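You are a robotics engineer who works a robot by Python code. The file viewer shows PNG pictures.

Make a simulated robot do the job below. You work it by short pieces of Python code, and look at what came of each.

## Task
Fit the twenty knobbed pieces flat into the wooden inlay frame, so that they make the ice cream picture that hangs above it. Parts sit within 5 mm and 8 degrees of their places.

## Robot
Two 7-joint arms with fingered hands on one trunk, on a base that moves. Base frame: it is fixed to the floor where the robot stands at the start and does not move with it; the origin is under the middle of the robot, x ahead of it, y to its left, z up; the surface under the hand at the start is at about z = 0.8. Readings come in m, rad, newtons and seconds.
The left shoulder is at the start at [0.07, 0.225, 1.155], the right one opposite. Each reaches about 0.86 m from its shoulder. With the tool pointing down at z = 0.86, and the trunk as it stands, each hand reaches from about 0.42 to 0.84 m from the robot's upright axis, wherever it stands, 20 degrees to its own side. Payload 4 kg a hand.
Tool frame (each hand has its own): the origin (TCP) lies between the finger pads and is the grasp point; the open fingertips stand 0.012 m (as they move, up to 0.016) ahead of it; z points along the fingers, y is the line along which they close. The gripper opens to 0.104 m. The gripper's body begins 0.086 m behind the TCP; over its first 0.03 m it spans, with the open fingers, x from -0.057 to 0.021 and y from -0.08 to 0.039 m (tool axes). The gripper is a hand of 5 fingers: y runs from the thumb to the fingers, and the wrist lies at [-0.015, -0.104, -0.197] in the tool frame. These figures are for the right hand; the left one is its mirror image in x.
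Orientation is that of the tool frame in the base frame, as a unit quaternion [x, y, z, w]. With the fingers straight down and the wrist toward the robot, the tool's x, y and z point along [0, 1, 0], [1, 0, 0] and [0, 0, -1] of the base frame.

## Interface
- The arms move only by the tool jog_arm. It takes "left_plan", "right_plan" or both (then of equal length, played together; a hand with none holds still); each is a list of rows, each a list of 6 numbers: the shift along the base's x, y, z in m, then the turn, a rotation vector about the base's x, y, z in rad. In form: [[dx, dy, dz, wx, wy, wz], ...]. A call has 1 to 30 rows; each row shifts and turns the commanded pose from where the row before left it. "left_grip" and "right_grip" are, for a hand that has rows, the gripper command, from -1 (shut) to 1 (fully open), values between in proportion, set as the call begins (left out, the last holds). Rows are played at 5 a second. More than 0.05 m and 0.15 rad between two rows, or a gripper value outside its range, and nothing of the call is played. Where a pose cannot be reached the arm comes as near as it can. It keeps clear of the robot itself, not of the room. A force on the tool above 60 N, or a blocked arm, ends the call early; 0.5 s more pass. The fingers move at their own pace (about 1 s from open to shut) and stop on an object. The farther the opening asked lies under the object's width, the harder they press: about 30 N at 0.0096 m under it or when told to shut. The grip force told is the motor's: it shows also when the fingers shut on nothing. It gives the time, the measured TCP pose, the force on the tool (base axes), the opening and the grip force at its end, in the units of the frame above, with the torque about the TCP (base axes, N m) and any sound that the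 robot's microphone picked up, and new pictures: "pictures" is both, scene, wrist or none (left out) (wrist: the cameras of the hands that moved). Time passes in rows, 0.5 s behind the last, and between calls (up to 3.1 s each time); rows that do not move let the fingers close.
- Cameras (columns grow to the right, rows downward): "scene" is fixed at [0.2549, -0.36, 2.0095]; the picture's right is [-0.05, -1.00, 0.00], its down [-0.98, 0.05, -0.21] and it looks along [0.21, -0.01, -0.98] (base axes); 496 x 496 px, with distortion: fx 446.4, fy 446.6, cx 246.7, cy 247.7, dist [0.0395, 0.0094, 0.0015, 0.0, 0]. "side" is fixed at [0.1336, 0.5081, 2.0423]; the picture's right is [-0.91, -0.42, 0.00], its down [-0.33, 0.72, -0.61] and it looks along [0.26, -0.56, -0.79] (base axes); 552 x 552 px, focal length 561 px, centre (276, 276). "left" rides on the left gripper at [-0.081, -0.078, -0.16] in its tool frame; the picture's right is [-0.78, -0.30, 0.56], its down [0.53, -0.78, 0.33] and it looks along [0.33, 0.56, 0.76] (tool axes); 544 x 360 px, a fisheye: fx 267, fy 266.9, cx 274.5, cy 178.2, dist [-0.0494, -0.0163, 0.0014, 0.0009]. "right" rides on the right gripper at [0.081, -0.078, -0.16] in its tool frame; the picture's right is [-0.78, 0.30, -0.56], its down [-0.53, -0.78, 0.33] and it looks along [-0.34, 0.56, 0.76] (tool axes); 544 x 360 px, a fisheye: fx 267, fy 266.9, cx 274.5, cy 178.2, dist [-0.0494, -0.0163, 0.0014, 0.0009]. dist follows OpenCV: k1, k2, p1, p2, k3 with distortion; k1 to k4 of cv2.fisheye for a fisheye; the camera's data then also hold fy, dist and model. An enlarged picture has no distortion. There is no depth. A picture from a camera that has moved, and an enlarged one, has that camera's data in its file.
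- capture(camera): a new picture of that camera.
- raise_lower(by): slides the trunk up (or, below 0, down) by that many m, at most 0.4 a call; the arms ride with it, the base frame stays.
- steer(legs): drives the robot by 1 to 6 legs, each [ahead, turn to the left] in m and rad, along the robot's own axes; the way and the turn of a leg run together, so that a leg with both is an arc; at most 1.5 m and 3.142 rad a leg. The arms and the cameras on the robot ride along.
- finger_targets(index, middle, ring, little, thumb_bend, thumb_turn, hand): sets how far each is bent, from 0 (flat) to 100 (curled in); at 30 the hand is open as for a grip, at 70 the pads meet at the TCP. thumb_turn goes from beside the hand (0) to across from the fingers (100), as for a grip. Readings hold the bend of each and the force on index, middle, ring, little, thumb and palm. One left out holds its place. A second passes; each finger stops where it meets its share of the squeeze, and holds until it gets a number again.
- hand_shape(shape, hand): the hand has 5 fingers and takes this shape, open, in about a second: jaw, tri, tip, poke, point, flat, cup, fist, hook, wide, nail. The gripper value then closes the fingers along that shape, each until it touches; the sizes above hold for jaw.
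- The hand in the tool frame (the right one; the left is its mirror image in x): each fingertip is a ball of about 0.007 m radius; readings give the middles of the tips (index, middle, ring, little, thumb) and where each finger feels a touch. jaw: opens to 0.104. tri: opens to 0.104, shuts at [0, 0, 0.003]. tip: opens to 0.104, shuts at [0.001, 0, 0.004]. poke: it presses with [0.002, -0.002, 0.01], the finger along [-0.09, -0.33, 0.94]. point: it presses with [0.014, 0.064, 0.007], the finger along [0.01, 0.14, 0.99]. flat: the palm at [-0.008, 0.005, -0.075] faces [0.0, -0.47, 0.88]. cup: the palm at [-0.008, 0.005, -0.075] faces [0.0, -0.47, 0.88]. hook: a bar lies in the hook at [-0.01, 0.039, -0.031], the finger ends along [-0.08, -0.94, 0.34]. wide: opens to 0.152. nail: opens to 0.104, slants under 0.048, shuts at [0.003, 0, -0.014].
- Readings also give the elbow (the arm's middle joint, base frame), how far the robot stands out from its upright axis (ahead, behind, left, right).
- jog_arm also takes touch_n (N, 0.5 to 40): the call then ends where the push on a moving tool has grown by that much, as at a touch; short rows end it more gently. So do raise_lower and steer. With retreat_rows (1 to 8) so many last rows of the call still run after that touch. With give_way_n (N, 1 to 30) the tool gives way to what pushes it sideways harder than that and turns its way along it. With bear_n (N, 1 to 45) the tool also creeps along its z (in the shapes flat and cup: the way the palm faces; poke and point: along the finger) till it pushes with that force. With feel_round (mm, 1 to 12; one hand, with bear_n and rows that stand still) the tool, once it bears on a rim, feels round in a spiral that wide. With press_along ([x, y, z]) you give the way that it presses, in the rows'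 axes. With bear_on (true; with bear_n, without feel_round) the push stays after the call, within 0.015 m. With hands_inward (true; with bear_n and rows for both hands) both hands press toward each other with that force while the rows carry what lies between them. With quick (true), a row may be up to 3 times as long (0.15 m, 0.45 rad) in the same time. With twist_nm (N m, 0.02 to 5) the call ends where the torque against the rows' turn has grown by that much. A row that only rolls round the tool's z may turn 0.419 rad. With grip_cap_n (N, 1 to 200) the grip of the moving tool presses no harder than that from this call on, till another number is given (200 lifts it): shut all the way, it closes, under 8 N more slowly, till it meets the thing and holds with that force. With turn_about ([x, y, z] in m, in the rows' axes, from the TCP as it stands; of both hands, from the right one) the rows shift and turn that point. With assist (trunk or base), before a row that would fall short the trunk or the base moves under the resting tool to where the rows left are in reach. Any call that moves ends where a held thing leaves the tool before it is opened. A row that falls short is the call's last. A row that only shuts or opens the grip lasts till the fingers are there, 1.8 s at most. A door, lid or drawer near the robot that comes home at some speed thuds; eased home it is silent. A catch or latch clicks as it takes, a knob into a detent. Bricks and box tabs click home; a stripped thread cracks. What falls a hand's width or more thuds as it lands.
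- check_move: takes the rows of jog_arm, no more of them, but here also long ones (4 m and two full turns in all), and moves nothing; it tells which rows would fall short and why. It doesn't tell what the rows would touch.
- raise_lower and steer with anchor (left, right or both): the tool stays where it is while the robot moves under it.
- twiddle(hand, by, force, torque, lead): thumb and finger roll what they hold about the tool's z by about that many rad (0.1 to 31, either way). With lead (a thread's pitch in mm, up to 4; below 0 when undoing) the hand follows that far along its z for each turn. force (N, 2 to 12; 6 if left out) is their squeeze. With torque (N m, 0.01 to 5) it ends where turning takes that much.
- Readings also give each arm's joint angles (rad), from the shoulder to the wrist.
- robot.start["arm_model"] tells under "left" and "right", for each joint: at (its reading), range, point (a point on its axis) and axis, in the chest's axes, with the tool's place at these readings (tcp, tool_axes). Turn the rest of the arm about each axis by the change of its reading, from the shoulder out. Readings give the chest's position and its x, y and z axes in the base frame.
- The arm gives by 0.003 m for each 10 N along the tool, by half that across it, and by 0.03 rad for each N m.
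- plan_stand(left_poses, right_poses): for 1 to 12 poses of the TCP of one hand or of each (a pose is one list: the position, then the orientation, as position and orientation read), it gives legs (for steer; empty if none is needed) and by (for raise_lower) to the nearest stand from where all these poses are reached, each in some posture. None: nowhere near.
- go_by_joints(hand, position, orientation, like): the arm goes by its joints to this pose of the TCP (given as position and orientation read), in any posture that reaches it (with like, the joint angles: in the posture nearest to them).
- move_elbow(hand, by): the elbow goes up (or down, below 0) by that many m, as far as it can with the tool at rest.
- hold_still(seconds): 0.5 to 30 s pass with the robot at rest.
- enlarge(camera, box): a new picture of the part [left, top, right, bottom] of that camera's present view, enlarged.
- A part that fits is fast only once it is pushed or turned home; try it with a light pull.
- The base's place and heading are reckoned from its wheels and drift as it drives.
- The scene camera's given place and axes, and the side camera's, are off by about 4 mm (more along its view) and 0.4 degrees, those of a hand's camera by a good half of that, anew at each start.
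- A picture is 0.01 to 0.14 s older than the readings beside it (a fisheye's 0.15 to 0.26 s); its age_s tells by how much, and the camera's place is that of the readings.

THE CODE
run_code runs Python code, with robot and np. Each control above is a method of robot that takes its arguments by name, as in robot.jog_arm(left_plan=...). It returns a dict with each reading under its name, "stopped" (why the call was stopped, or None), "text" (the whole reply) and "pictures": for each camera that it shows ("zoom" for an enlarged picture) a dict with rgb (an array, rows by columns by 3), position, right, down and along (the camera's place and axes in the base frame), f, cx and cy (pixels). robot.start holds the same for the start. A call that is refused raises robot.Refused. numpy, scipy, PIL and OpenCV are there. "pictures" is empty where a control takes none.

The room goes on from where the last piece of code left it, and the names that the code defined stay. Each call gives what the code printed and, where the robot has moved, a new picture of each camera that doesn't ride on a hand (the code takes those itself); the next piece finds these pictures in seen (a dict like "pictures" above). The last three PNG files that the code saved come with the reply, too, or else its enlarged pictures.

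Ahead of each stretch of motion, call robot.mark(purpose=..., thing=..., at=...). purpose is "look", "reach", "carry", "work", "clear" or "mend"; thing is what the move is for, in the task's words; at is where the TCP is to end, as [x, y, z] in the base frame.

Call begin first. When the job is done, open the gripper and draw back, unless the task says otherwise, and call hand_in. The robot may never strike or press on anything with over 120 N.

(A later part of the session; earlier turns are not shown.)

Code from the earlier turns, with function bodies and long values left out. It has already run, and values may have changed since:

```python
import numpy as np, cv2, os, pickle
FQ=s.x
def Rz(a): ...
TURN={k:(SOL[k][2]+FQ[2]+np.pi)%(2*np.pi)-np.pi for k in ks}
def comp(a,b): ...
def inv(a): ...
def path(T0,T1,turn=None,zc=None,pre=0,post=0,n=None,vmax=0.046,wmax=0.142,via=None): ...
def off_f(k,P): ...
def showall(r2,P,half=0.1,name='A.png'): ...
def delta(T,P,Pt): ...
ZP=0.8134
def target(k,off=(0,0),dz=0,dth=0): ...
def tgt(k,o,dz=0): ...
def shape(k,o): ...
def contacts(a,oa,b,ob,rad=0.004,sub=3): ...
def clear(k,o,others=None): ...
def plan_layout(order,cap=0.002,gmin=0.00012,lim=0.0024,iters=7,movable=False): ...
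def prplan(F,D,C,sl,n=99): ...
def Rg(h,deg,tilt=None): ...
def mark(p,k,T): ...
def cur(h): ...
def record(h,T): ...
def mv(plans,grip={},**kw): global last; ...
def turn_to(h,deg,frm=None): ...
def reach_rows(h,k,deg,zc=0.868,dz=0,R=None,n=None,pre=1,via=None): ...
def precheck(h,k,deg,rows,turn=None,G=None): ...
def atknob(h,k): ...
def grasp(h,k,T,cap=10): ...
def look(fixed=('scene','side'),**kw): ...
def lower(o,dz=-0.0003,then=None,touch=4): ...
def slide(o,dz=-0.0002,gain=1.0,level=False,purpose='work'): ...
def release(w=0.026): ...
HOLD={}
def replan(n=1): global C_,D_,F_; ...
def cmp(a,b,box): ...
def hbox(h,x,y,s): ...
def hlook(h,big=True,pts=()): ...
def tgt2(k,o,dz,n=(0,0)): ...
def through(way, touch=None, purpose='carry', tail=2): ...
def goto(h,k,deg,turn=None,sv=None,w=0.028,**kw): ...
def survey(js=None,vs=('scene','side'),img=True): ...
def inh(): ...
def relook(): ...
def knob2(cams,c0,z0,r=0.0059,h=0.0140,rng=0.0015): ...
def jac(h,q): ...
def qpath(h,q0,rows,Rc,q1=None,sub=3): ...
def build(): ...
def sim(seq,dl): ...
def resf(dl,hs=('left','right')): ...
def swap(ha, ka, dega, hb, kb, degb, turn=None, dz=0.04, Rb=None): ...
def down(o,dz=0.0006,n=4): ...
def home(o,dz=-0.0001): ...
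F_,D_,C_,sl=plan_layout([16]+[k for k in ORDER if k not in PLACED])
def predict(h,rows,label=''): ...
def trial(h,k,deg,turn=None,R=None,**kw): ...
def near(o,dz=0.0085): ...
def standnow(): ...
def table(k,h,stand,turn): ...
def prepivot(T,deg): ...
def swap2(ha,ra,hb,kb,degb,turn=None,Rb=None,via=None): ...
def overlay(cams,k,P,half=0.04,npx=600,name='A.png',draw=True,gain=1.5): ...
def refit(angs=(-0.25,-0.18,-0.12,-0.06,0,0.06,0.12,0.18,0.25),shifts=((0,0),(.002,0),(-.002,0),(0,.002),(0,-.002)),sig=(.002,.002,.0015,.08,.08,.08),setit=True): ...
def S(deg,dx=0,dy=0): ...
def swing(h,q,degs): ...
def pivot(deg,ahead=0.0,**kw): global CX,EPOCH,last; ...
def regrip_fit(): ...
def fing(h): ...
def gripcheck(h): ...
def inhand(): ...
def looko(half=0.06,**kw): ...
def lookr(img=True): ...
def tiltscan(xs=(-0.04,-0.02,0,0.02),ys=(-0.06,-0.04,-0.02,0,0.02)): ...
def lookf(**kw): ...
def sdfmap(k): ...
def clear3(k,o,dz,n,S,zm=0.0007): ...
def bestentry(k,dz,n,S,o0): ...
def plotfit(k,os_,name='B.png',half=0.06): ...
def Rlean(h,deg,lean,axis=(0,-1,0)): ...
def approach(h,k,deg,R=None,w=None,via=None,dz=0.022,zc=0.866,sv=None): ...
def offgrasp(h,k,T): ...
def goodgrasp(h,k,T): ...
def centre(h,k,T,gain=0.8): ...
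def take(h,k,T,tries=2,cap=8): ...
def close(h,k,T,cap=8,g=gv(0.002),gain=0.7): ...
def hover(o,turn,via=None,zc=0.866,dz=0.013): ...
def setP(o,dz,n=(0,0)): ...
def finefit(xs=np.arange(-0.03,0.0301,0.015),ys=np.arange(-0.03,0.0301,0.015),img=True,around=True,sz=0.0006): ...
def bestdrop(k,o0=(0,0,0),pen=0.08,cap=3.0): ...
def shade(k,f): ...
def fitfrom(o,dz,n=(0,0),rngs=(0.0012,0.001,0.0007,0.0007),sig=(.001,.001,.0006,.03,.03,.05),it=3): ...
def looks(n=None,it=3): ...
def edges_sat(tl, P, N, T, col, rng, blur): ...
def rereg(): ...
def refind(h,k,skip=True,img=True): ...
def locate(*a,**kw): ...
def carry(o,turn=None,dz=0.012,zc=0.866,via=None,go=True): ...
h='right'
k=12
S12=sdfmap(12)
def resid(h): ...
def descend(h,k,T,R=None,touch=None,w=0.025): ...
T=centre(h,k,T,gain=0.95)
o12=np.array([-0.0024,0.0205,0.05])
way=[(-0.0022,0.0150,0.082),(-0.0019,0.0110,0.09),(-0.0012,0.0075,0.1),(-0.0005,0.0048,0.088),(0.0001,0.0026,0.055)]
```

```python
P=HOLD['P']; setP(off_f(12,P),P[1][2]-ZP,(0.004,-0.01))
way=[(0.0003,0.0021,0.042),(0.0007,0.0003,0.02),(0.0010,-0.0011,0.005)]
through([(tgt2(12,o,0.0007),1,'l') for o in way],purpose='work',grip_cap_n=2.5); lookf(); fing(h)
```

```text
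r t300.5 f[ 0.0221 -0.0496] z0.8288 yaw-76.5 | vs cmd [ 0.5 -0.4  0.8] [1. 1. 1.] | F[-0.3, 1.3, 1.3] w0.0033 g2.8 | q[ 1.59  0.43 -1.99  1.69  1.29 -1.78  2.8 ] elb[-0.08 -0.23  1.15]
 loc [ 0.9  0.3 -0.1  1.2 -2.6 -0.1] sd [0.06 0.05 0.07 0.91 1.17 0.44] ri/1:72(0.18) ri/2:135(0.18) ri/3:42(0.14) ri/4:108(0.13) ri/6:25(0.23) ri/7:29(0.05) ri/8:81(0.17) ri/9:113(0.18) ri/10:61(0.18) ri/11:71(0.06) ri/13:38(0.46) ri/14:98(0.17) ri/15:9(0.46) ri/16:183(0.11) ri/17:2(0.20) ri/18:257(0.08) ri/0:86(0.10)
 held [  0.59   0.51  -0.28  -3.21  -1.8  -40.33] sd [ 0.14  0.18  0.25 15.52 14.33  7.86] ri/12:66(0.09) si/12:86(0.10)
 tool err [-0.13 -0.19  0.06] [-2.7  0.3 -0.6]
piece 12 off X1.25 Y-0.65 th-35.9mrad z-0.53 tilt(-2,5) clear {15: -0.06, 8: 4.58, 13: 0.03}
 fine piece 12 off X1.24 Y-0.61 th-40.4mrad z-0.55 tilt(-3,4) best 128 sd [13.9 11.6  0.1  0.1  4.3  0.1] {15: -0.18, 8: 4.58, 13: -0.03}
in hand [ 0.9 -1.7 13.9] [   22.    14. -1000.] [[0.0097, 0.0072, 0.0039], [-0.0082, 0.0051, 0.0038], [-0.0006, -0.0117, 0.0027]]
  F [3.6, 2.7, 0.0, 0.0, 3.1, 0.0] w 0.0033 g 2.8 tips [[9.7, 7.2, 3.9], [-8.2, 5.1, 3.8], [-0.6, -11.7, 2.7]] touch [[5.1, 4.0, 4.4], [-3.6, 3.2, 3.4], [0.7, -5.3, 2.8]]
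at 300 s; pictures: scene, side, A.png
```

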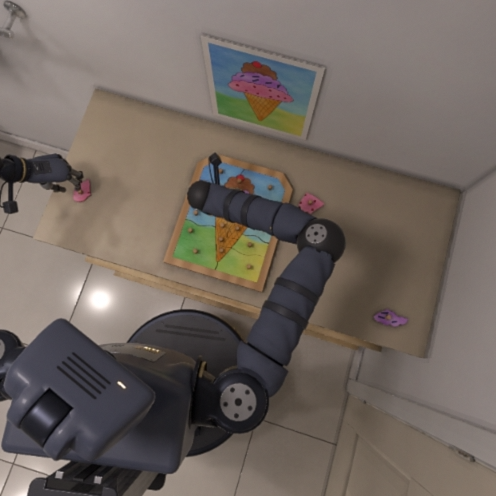

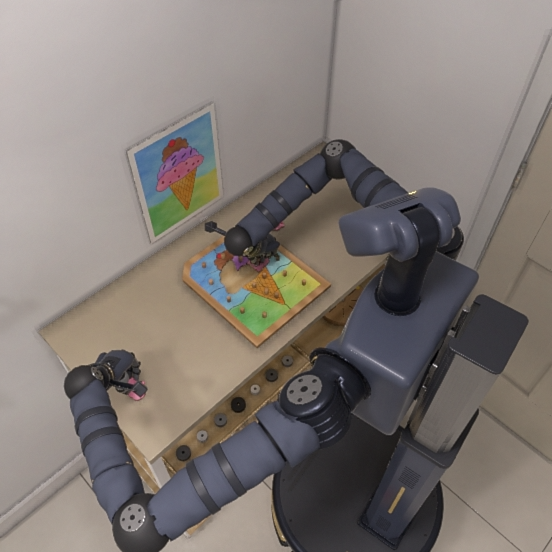

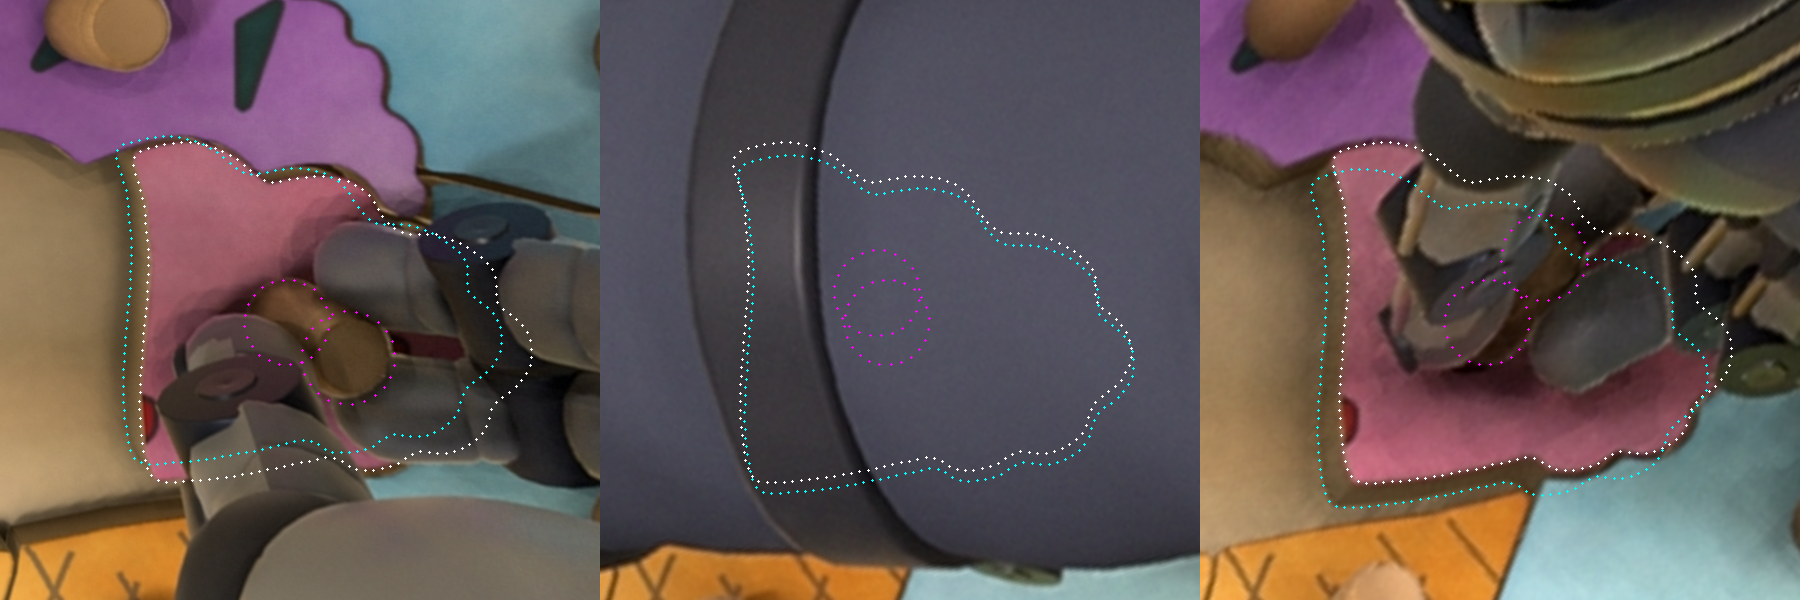

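```python
P=HOLD['P']; setP(off_f(12,P),P[1][2]-ZP)
through([(tgt2(12,(0.0008,-0.001,0.005),0.0007),1,'l')],purpose='work'); lookf(); fing(h)
o=off_f(12,HOLD['P'])
if abs(o[2])<0.03 and o[1]<0: release(0.017); fing(h)
```

```text
r t301.2 f[ 0.0206 -0.0501] z0.8270 yaw-74.2 | vs cmd [-0.7  0.1 -1.4] [-0.  1. -5.] | F[0.2, 0.1, -0.5] w0.0043 g2.8 | q[ 1.6   0.44 -2.    1.71  1.27 -1.77  2.78] elb[-0.08 -0.23  1.15]
 loc [ 0.3 -0.2 -0.2  1.1 -1.7 -6.5] sd [0.06 0.05 0.07 0.91 1.09 0.45] ri/1:72(0.15) ri/2:137(0.20) ri/3:40(0.08) ri/4:110(0.12) ri/6:12(0.17) ri/7:30(0.03) ri/8:79(0.18) ri/9:121(0.19) ri/10:63(0.11) ri/11:73(0.07) ri/13:40(0.43) ri/14:94(0.18) ri/15:7(0.28) ri/16:185(0.12) ri/17:11(0.15) ri/18:242(0.07) ri/0:84(0.10)
 held [ 0.07  0.23 -0.1  -5.17 -1.35 -8.96] sd [ 0.14  0.17  0.26 16.14 12.85  8.  ] ri/12:67(0.12) si/12:88(0.07)
 tool err [-0.39 -0.1  -0.28] [ -1.4   1.1 -10.3]
piece 12 off X0.40 Y-0.90 th-14.3mrad z-0.69 tilt(-2,6) clear {15: -0.42, 8: 3.67, 13: 1.13}
 fine piece 12 off X0.41 Y-0.90 th-16.4mrad z-0.70 tilt(-3,6) best 130 sd [10.6 11.7  0.1  0.1  4.3  0.1] {15: -0.45, 8: 3.69, 13: 1.08}
in hand [ 1.  -1.9 14.1] [   21.    13. -1000.] [[0.0097, 0.0072, 0.0039], [-0.0082, 0.0051, 0.0038], [-0.0003, -0.0132, 0.0026]]
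  F [3.6, 2.5, 0.0, 0.0, 2.4, 0.0] w 0.0043 g 2.8 tips [[9.7, 7.2, 3.9], [-8.2, 5.1, 3.8], [-0.3, -13.2, 2.6]] touch [[5.4, 3.7, 4.0], [-3.5, 3.0, 3.8], [1.7, -7.8, 2.6]]
  F [0.0, 0.1, 0.0, 0.0, 0.1, 0.0] w 0.0171 g 0.0 tips [[9.3, 15.6, 4.3], [-8.1, 15.2, 4.4], [-0.2, -15.9, 2.9]] touch [None, None, None]
at 303 s; pictures: scene, side, A.png
```

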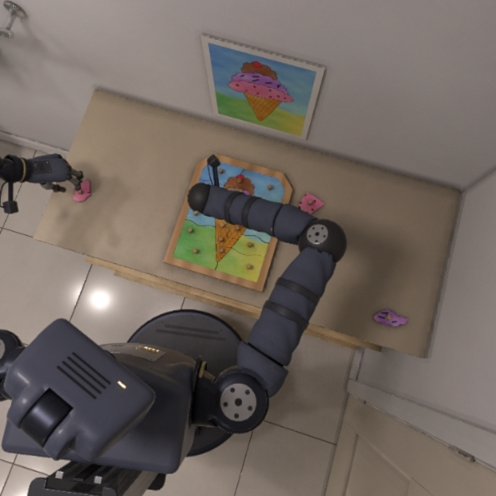

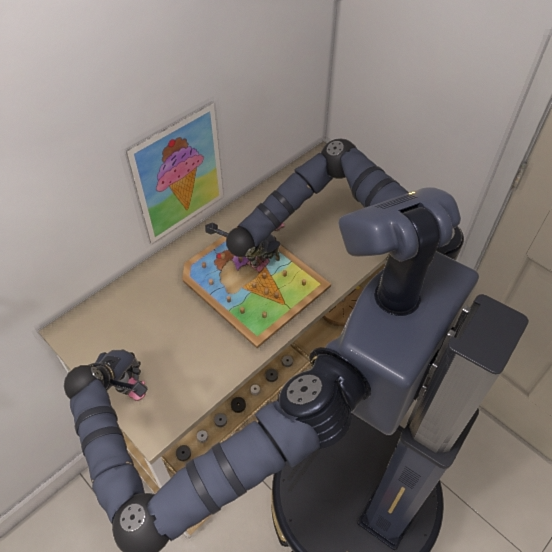

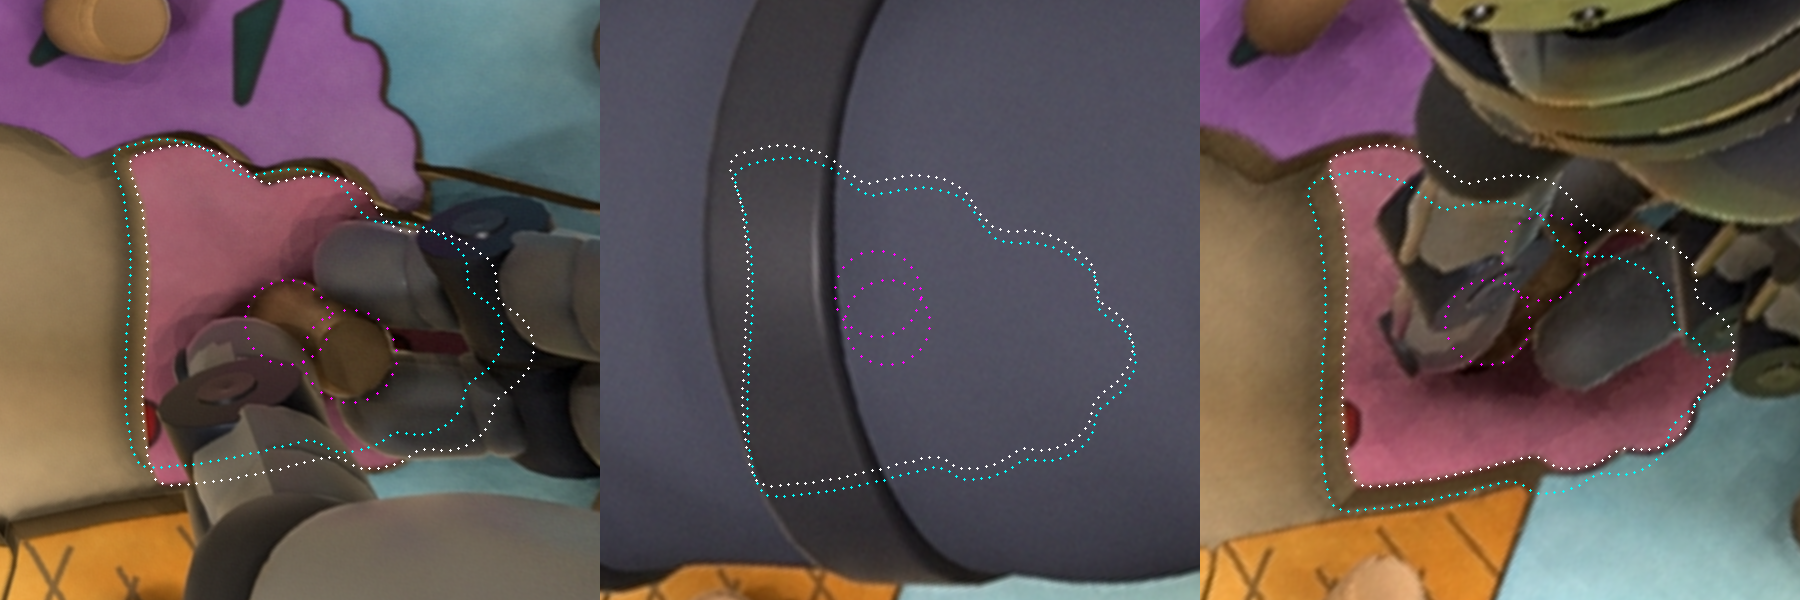

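```python
for d in(-110,-95,-80,-65): trial('right',20,d,turn=202)
print(np.degrees(TURN[20]))
```

```text
20 -110 92 every row is in reach
   joint margins [1.08 0.79 0.33 0.12 0.69 0.13 0.16] elbow zmin 1.12 Ymin -0.49 walls [0.139 0.073] q6 min 0.51
20 -95 107 every row is in reach
   joint margins [1.06 0.69 0.31 0.12 0.6  0.18 0.2 ] elbow zmin 1.11 Ymin -0.49 walls [0.113 0.072] q6 min 0.56
20 -80 122 every row is in reach
   joint margins [1.04 0.58 0.3  0.14 0.55 0.19 0.23] elbow zmin 1.10 Ymin -0.49 walls [0.089 0.065] q6 min 0.62
20 -65 137 every row is in reach
   joint margins [1.02 0.47 0.31 0.17 0.53 0.19 0.23] elbow zmin 1.09 Ymin -0.49 walls [0.07  0.057] q6 min 0.67
-158.0475650396061
at 303 s; pictures: scene, side
```

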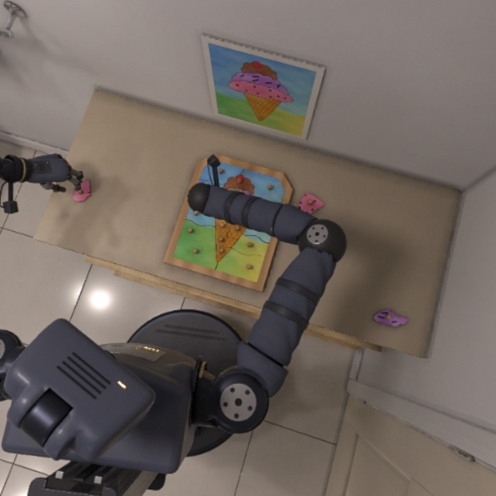

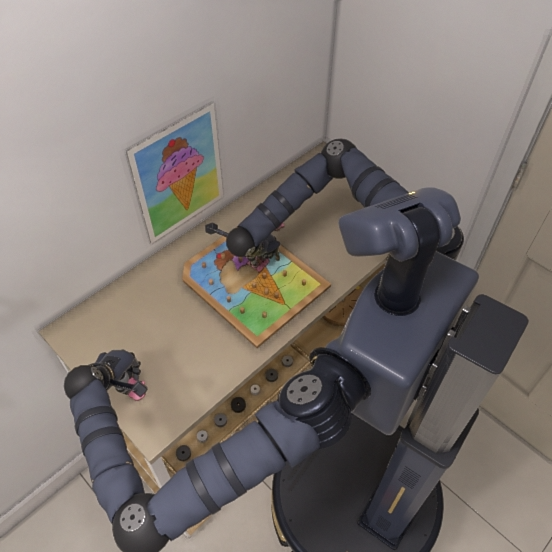

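```python
h='right'; k=20; T=approach(h,k,-75,via=Rz(FQ[2])@[0.04,0,0]); replan(3); plotfit(20,[D_[20],bestdrop(20,(0,0,0),pen=0.05)],name='A.png')
```

```text
14 every row is in reach
   joint margins [1.04 0.57 0.34 0.3  1.55 0.19 0.23] elbow zmin 1.10 Ymin -0.49 walls [0.161 0.062] q6 min 1.52
 r t305.9 f[-0.1373 -0.4761] z0.8416 yaw-75.0 | vs cmd [-1.5  1.  -0.1] [ 6.  3. -0.] | F[-0.4, 0.1, 0.2] w0.0171 g0.1 | q[ 1.75  1.96 -2.11  2.17  0.65 -1.46  1.87] elb[-0.46 -0.48  1.13]
 loc [0. 0. 0. 0. 0. 0.] sd [ 3.  3.  3. 10. 10. 10.] 
 knob chg [-0.6  1.2]
 moved [-0.6  1.2 -0. ] [-0.  0. -5.] ri/20:109(0.12)
 knob in tool [ 0.5 -0.1 36.8]
 loc [-0.5 -0.4 -1.  -1.  -0.4 -3.3] sd [0.38 0.34 0.76 8.9  8.57 5.5 ] ri/20:97(0.04)
 knob chg [-0.1 -0.1]
 moved [-0. -0. -0.] [-0.  0.  1.] ri/20:97(0.04)
 knob in tool [ 0.8 -0.5 35.8]
  frame chg [-0.   -0.01 -0.03] sc/0:412(0.08) si/0:569(0.04)
  piece 15 off X0.45 Y-0.69 th1.6mrad z-1.15 tilt(-6,-3) chg [-1.   0.  -0.4] sd [0.04 0.05 0.12 1.9 ] 
  piece 8 off X-2.42 Y0.12 th-0.1mrad z-1.24 tilt(1,-2) chg [0.  0.  6.6] sd [0.05 0.05 0.2  4.59] 
  piece 13 off X1.69 Y-0.82 th-0.1mrad z-1.20 tilt(1,-1) chg [0.7 0.3 4.3] sd [0.05 0.05 0.15 3.22] 
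  piece 12 off X0.61 Y-0.52 th-16.2mrad z-1.06 tilt(3,1) chg [0.2 0.4 0.1] sd [0.05 0.05 0.14 4.87] 
  offs {18: [0.6, -0.5, -4.0], 16: [1.2, -0.7, -4.6], 19: [-0.3, 0.5, -1.1], 4: [0.8, 0.1, 0.9], 6: [-1.4, 0.4, -0.2], 3: [-0.4, -0.7, -5.8], 11: [0.8, 0.5, -0.6], 15: [0.5, -0.7, 1.6], 1: [-0.8, -0.6, -4.9], 7: [-0.7, 0.4, -7.4], 17: [-1.2, -0.1, -26.9], 2: [1.4, -0.6, -17.7], 10: [-1.9, 1.0, -18.5], 9: [-2.8, 0.1, -27.0], 8: [-2.4, 0.1, -0.1], 13: [1.7, -0.8, -0.1], 12: [0.6, -0.5, -16.2]}
 20 final [1.5 0.  0. ] drop [0.6 0.2 0. ] clear 1.29
 5 final [-0.3  0.7  0. ] drop [ 0.2 -1.5  0. ] clear 1.39
 14 final [-0.6  0.2  0. ] drop [-0.6  0.2  0. ] clear 1.45
 clearances {20: 1.3, 5: 1.4, 14: 1.4} slack 0.00
 best drop [0.6 0.2 1.1] {11: 1.31, 2: 1.27, 13: 1.29}
at 306 s; pictures: scene, side, C.png, B.png, A.png
```

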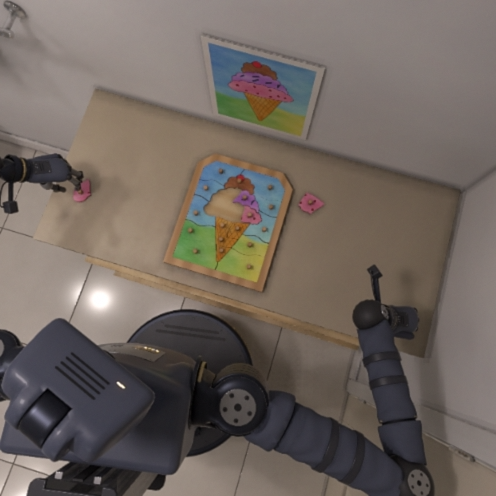

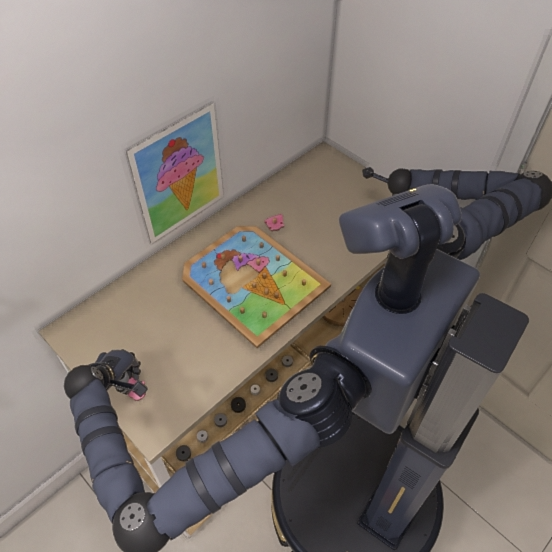

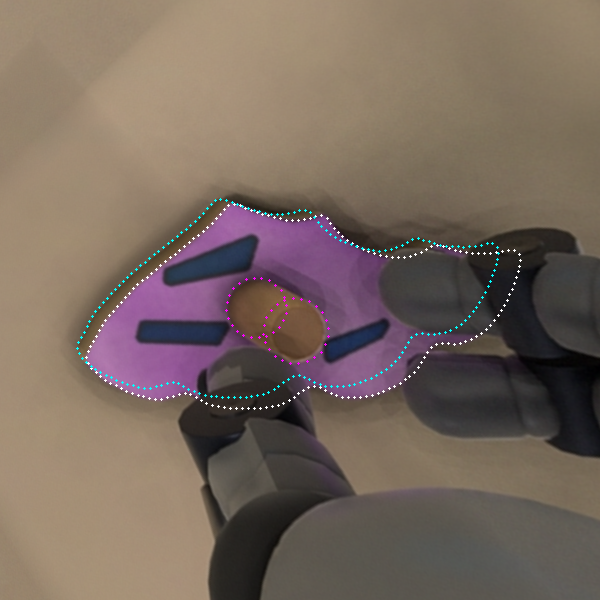

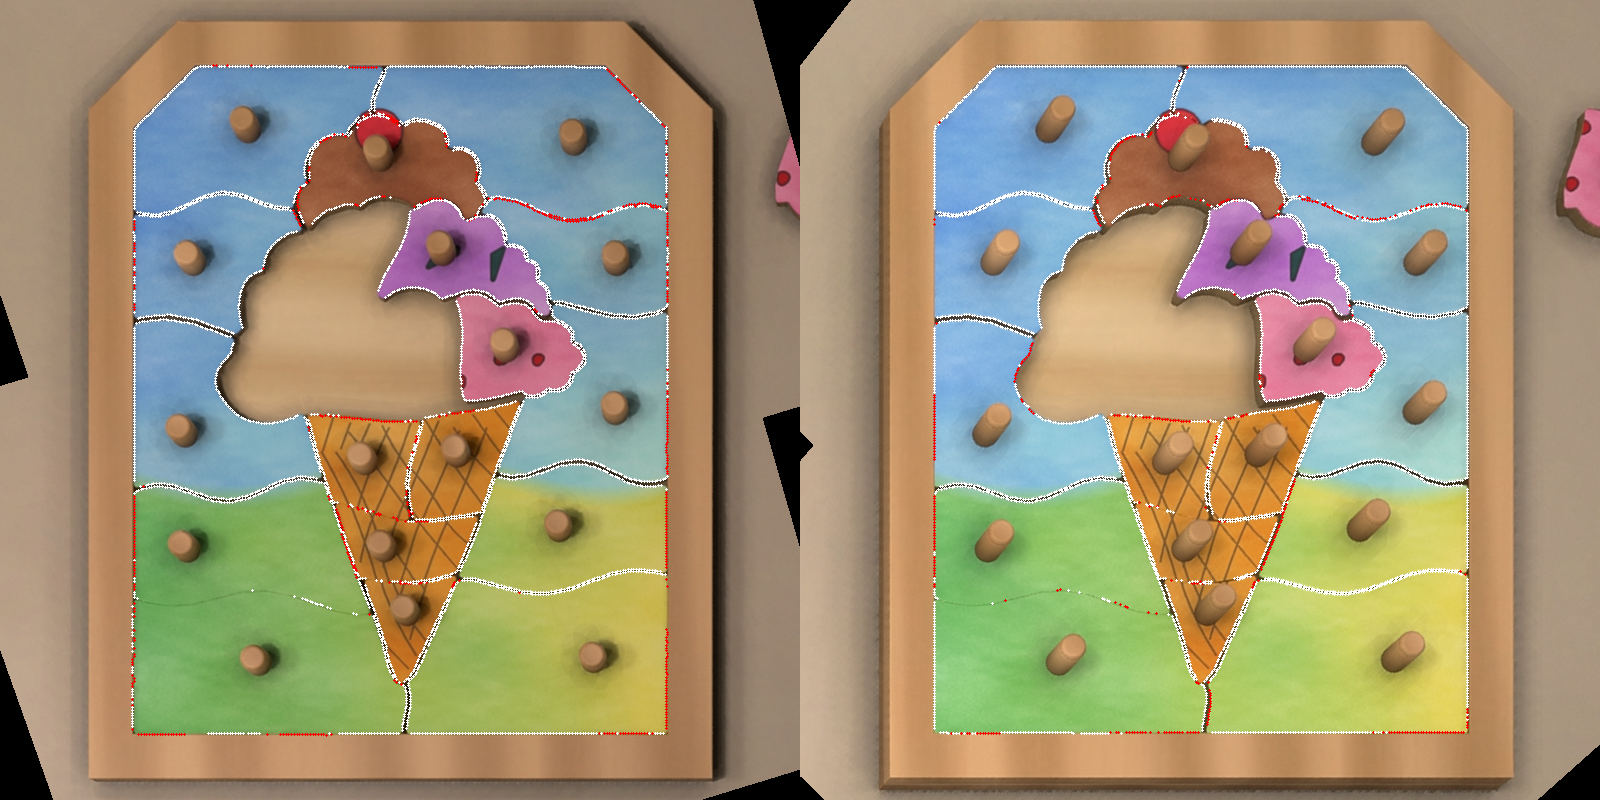

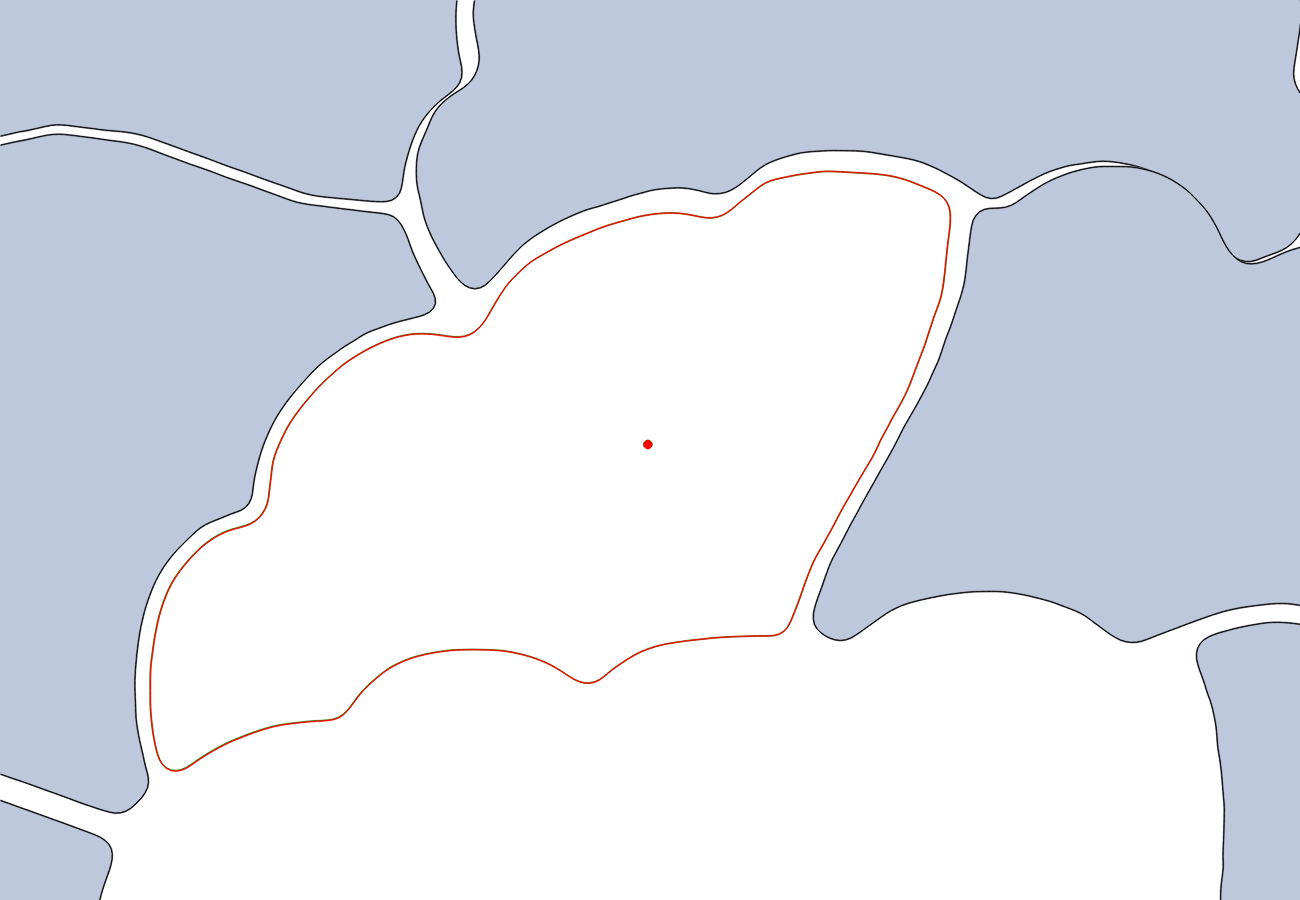

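```python
T=descend(h,k,T,w=0.024); print(np.round(offgrasp(h,k,T)*1e3,1))
```

```text
descend [ -0.2   0.5 -21.5   0.    0.    0. ]
 r t307.0 f[-0.1382 -0.4758] z0.8198 yaw-75.2 | vs cmd [-1.7  0.9 -0.3] [ 5.  2. -4.] | F[-0.1, 0.0, 0.1] w0.0239 g0.1 | q[ 1.73  1.92 -2.17  2.14  0.62 -1.41  1.93] elb[-0.45 -0.49  1.13]
  F [0.0, 0.0, 0.0, 0.0, 0.0, 0.1] w 0.0239 g 0.1 tips [[9.0, 18.5, 4.5], [-7.5, 18.5, 4.4], [0.8, -19.8, 3.9]] touch [None, None, None]
 loc [0. 0. 0. 0. 0. 0.] sd [ 3.  3.  3. 10. 10. 10.] 
 knob chg [1.6 0.6]
 moved [1.6 0.5 0. ] [ 0. -0.  8.] ri/20:76(0.08)
 knob in tool [ 1.5 -1.4 14.2]
 loc [-0.1  0.2 -0.   0.4 -0.   1.7] sd [0.54 0.33 1.22 9.19 8.93 6.  ] ri/20:73(0.05)
 knob chg [-0.1  0.3]
 moved [-0.1  0.2  0. ] [ 0. -0.  3.] ri/20:72(0.08)
 knob in tool [ 1.5 -1.4 14.2]
[ 1.5 -0.9 -0.1]
at 307 s; pictures: scene, side, C.png
```

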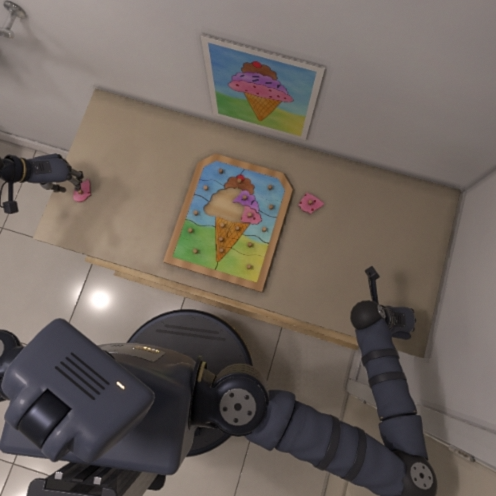

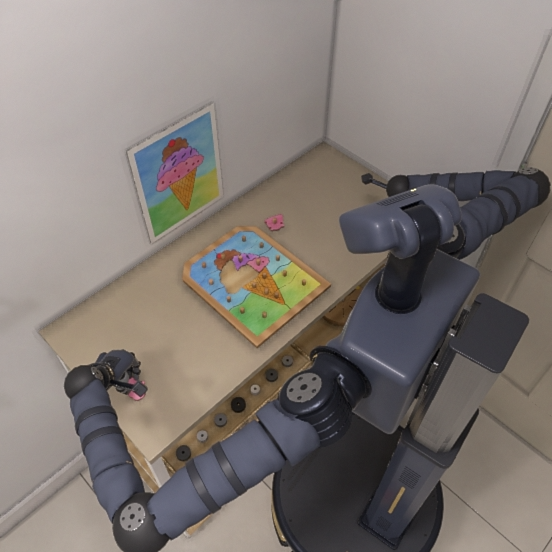

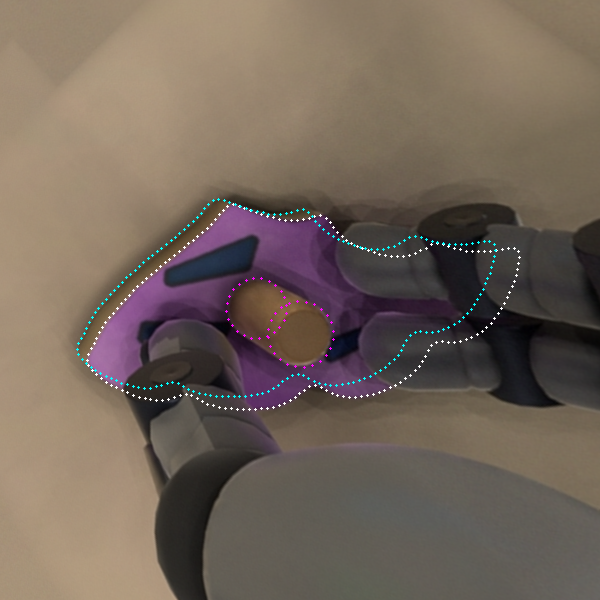

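```python
o20=np.array([0.0005,0.0002,0.0])
if close(h,k,T):
    via=Rz(FQ[2])@[0.03,0.02,0]; TG=comp(tgt(20,o20,0.013),inv(HOLD['INH'])); Q=predict(h,path(HOLD['T'],TG,turn=np.radians(202),zc=0.866,pre=1,post=2,via=via))
    hover(o20,202,via=via)
```

```text
r t308.9 f[-0.1364 -0.4766] z0.8218 yaw-75.2 | vs cmd [-1.  -0.6  1.7] [ 3.  2. -3.] | F[-0.1, 0.7, -0.5] w0.0065 g6.2 | q[ 1.73  1.92 -2.17  2.13  0.62 -1.41  1.92] elb[-0.45 -0.49  1.13]
  F [2.8, 3.4, 0.0, 0.0, 4.0, 0.0] w 0.0065 g 6.2 tips [[9.4, 8.0, 3.1], [-8.8, 9.7, 3.0], [-0.7, -10.0, 1.5]] touch [[3.9, 4.8, 3.6], [-5.4, 5.6, 3.0], [-0.9, -4.0, 2.7]]
  knob by tips [-0.3  2.2] res [0.3 0.3 0.4] angles [ 31. 138. -92.]
 loc [0. 0. 0. 0. 0. 0.] sd [0.5 0.5 0.5 2.  2.  2. ] 
 knob chg [-1.9 -1.5]
 moved [-1.7 -1.9  0. ] [  0.   0. -20.] ri/20:56(0.05)
in hand [-1.1  0.7 14.2] [   -2.     6. -1000.] [[0.0094, 0.008, 0.0031], [-0.0088, 0.0097, 0.003], [-0.0007, -0.01, 0.0015]]
   joint margins [1.21 0.6  0.4  0.2  0.59 0.5  1.08] elbow zmin 1.12 Ymin -0.49 walls [0.084 0.062] q6 min 0.61
28 every row is in reach {'quick': True} 0.152
 r t315.3 f[0.0652 0.0229] z0.8422 yaw127.8 | vs cmd [ 1.4 -1.   0.7] [5. 5. 4.] | F[0.2, -0.1, -0.3] w0.0037 g7.9 | q[ 1.44  0.48 -1.73  1.06  2.27 -1.32 -1.66] elb[-0.09 -0.24  1.11]
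  F [3.6, 6.1, 0.1, 0.0, 6.7, 0.0] w 0.0037 g 7.9 tips [[9.2, 5.2, 3.9], [-8.5, 8.8, 2.4], [-0.5, -10.2, 2.5]] touch [[4.3, 3.1, 3.7], [-6.2, 5.3, 3.8], [-1.4, -3.5, 2.5]]
 loc [-0.6  0.5  0.6  1.3 -1.5 -9.2] sd [0.04 0.05 0.06 0.57 0.52 0.32] ri/1:146(0.12) ri/2:55(0.17) ri/3:173(0.15) ri/4:109(0.05) ri/6:136(0.05) ri/7:184(0.17) ri/8:136(0.08) ri/9:103(0.11) ri/10:85(0.15) ri/11:13(0.05) ri/12:137(0.12) ri/13:166(0.07) ri/15:164(0.10) ri/16:182(0.13) ri/17:81(0.06) ri/18:161(0.14) ri/19:177(0.02) ri/0:104(0.03)
 held [  0.83  -0.39  -0.19 -40.41  -7.33  38.22] sd [ 0.16  0.19  0.36 14.1  17.94  6.53] ri/20:65(0.10) sc/20:78(0.10) si/20:81(0.20)
 tool err [ 1.58 -0.54  0.4 ] [ 4.1  8.5 -8.3]
piece 20 off X2.89 Y-0.36 th29.8mrad z12.22 tilt(-3,20) clear {11: -0.18, 2: -1.05, 13: 1.52}
202 -0.07 (0, 0) piece 20 off X2.93 Y-0.43 th26.5mrad z12.21 tilt(-9,28) ri/20:65(0.10) sc/20:76(0.10) si/20:80(0.16) [ 0.2  0.2  0.4 13.7 20.7  6.5]
202 0.07 (0, 0) piece 20 off X2.97 Y-0.38 th28.7mrad z12.13 tilt(-7,25) ri/20:65(0.11) sc/20:77(0.09) si/20:81(0.17) [ 0.2  0.2  0.4 13.9 20.3  6.6]
201 0 (0, 0) piece 20 off X2.95 Y-0.40 th27.6mrad z12.16 tilt(-9,26) ri/20:64(0.10) sc/20:77(0.10) si/20:82(0.17) [ 0.2  0.2  0.4 13.7 20.5  6.5]
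199 0.14 (0, 0) piece 20 off X2.98 Y-0.36 th29.7mrad z12.09 tilt(-6,24) ri/20:65(0.12) sc/20:77(0.10) si/20:82(0.18) [ 0.2  0.2  0.4 14.1 20.1  6.8]
198 -0.14 (0, 0) piece 20 off X2.91 Y-0.46 th25.5mrad z12.24 tilt(-12,28) ri/20:64(0.09) sc/20:77(0.11) si/20:85(0.16) [ 0.2  0.2  0.4 13.5 20.7  6.4]
{11: -0.27, 2: -1.05, 13: 1.5}
 fine piece 20 off X2.94 Y-0.41 th28.9mrad z12.19 tilt(-6,24) best 175 sd [15.2 12.2  0.1  0.1  5.7  0.1] {11: -0.24, 2: -1.1, 13: 1.5}
in hand [-1.8 -0.  14.4] [  -8.   53. -999.] [[0.0092, 0.0052, 0.0039], [-0.0085, 0.0088, 0.0024], [-0.0005, -0.0102, 0.0025]]
at 315 s; pictures: scene, side, C.png, A.png
```

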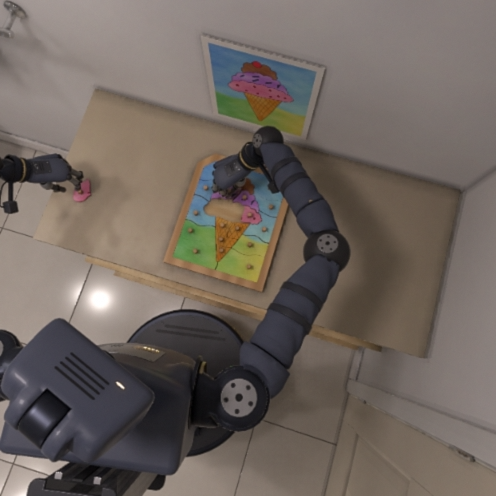

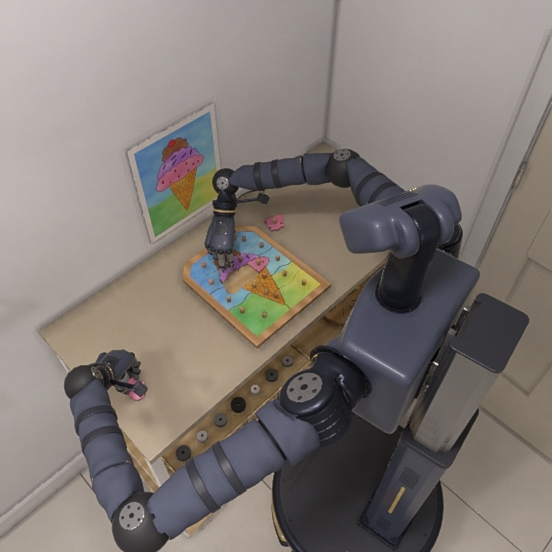

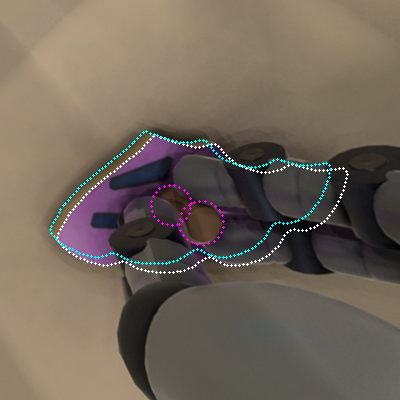

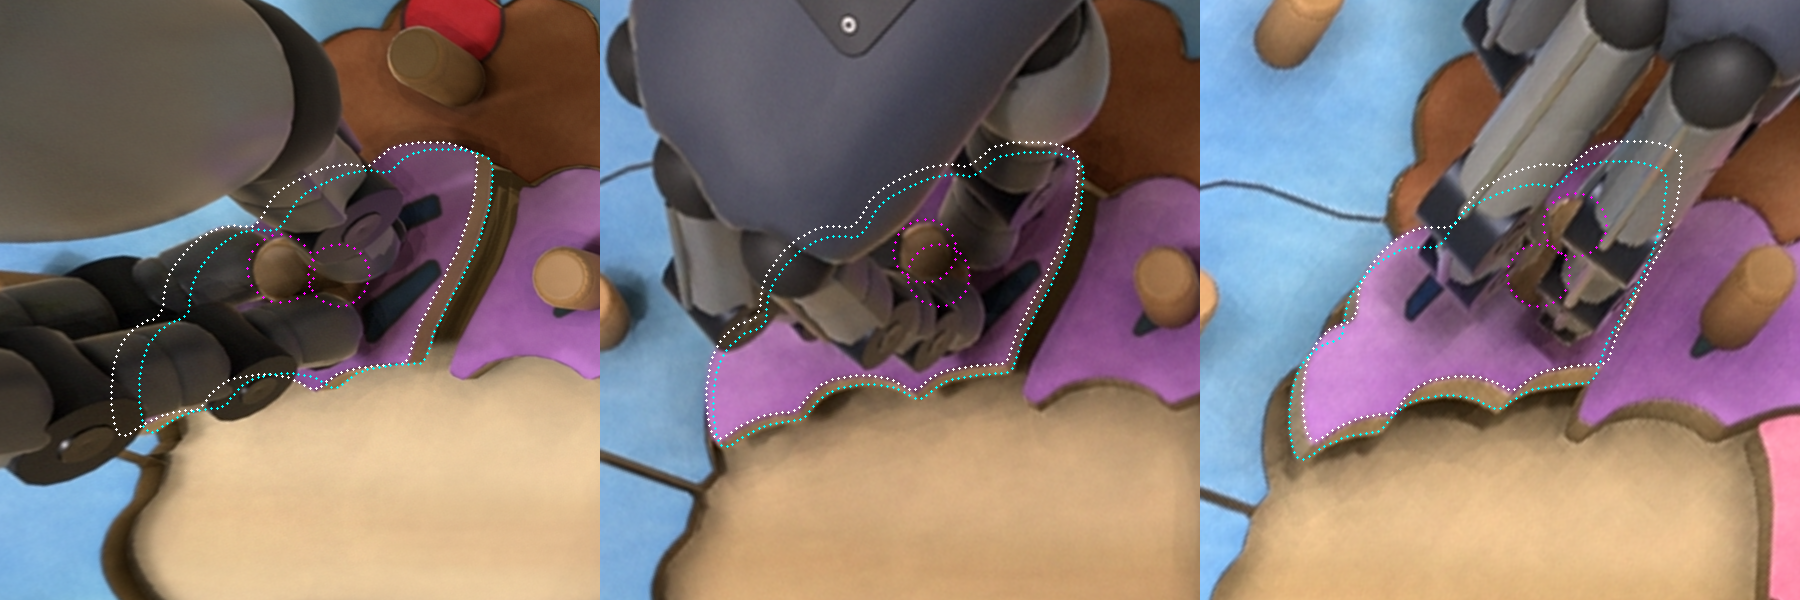

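```python
through([(tgt2(20,(0.0006,0.0002,0.0),0.0086),2,'l')]); lookf()
```

```text
r t316.2 f[0.0622 0.0219] z0.8371 yaw125.8 | vs cmd [-0.1 -1.7  0.1] [ 1.  9. -3.] | F[0.2, -0.1, 0.1] w0.0037 g8.4 | q[ 1.42  0.51 -1.72  1.08  2.28 -1.29 -1.64] elb[-0.09 -0.25  1.11]
 loc [-0.2 -0.1  1.2  0.9  1.   0.7] sd [0.04 0.05 0.06 0.57 0.51 0.33] ri/1:137(0.12) ri/2:43(0.13) ri/3:167(0.15) ri/4:107(0.05) ri/6:136(0.06) ri/7:181(0.15) ri/8:136(0.07) ri/9:102(0.11) ri/10:93(0.15) ri/11:7(0.03) ri/12:137(0.13) ri/13:144(0.08) ri/15:158(0.10) ri/16:170(0.13) ri/17:82(0.06) ri/18:146(0.13) ri/19:177(0.02) ri/0:96(0.04)
 held [ 0.24  0.27 -0.11  0.14  2.   -2.18] sd [ 0.16  0.18  0.34 12.74 16.1   6.11] ri/20:54(0.16) sc/20:70(0.10) si/20:84(0.14)
 tool err [-0.27 -0.62  0.06] [-4.   1.5  6.6]
piece 20 off X0.43 Y-0.13 th4.4mrad z7.55 tilt(3,5) clear {11: 1.63, 2: 1.54, 13: 0.91}
 fine piece 20 off X0.48 Y-0.09 th6.0mrad z7.33 tilt(-3,-5) best 176 sd [14.4 10.8  0.   0.1  4.   0.2] {11: 1.6, 2: 1.43, 13: 0.99}
in hand [-2.2  0.2 14.7] [   1.   48. -999.] [[0.0092, 0.0052, 0.0039], [-0.0085, 0.0088, 0.0024], [-0.0005, -0.0102, 0.0025]]
at 316 s; pictures: scene, side, A.png
```

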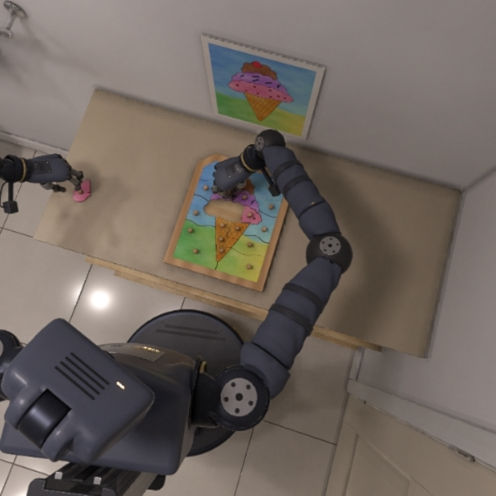

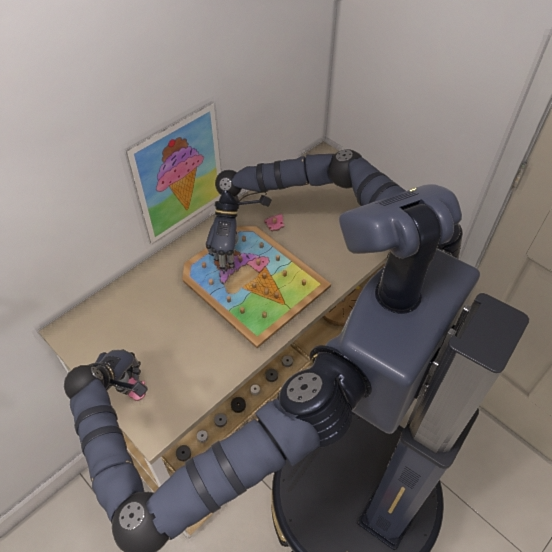

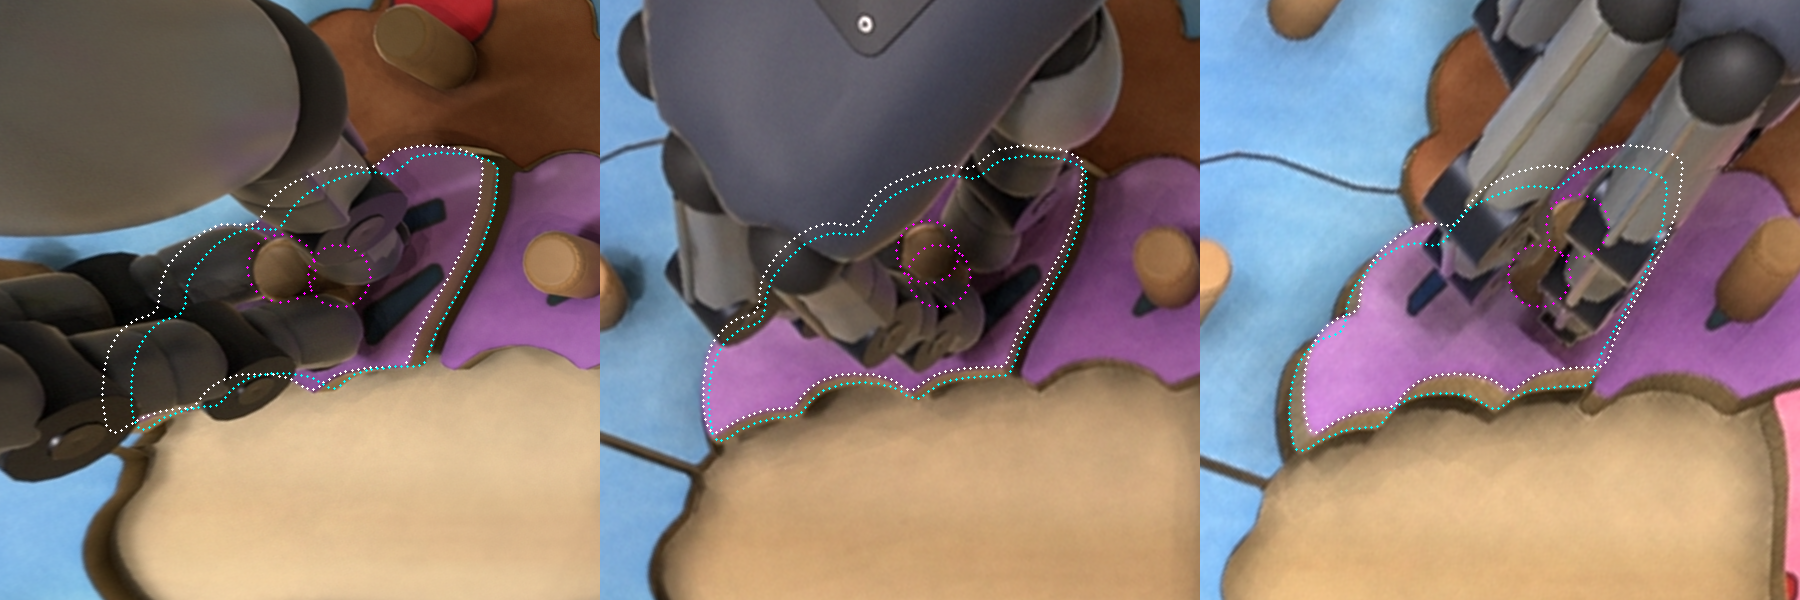

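```python
P=HOLD['P']; setP(off_f(20,P),P[1][2]-ZP)
through([(tgt2(20,(0.0005,-0.0001,0.003),0.0009),3,'v')],touch=4); lookf(); fing(h)
```

```text
r t317.4 f[0.0622 0.0232] z0.8298 yaw125.8 | vs cmd [ 0.3 -0.1  0.2] [1. 7. 1.] | F[0.0, -0.6, -1.1] w0.0037 g8.4 | q[ 1.4   0.5  -1.72  1.08  2.27 -1.28 -1.65] elb[-0.09 -0.25  1.1 ]
 loc [-1.   0.2 -0.2  0.3 -0.8 -0.6] sd [0.03 0.05 0.05 0.56 0.5  0.32] ri/1:132(0.12) ri/2:39(0.13) ri/3:161(0.16) ri/4:106(0.04) ri/6:130(0.06) ri/7:175(0.14) ri/8:138(0.07) ri/9:102(0.11) ri/10:88(0.14) ri/11:5(0.04) ri/12:138(0.14) ri/13:167(0.08) ri/15:157(0.10) ri/16:162(0.12) ri/17:82(0.05) ri/18:141(0.12) ri/19:177(0.02) ri/0:69(0.04)
 held [ -0.17  -0.23  -0.02   3.6  -10.47   3.54] sd [ 0.14  0.15  0.28  9.97 14.24  5.2 ] ri/20:75(0.11) sc/20:79(0.07) si/20:93(0.10)
 tool err [-0.67  1.08 -0.11] [ 0.3 -0.   2.6]
piece 20 off X-0.25 Y0.71 th9.2mrad z-0.23 tilt(-9,-7) clear {11: 0.86, 2: 1.44, 13: 1.35}
 fine piece 20 off X-0.23 Y0.77 th12.3mrad z-0.29 tilt(-7,-14) best 210 sd [13.2 10.5  0.   0.1  4.9  0.1] {11: 0.84, 2: 1.31, 13: 1.44}
in hand [-2.   0.  14.8] [   9.   43. -999.] [[0.0092, 0.0052, 0.0039], [-0.0085, 0.0088, 0.0024], [-0.0005, -0.0102, 0.0025]]
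  F [3.7, 6.1, 0.0, 0.0, 6.6, 0.0] w 0.0037 g 8.4 tips [[9.2, 5.2, 3.9], [-8.5, 8.8, 2.4], [-0.5, -10.2, 2.5]] touch [[4.2, 2.6, 3.9], [-5.9, 5.5, 3.4], [-0.6, -4.3, 3.2]]
at 317 s; pictures: scene, side, A.png
```

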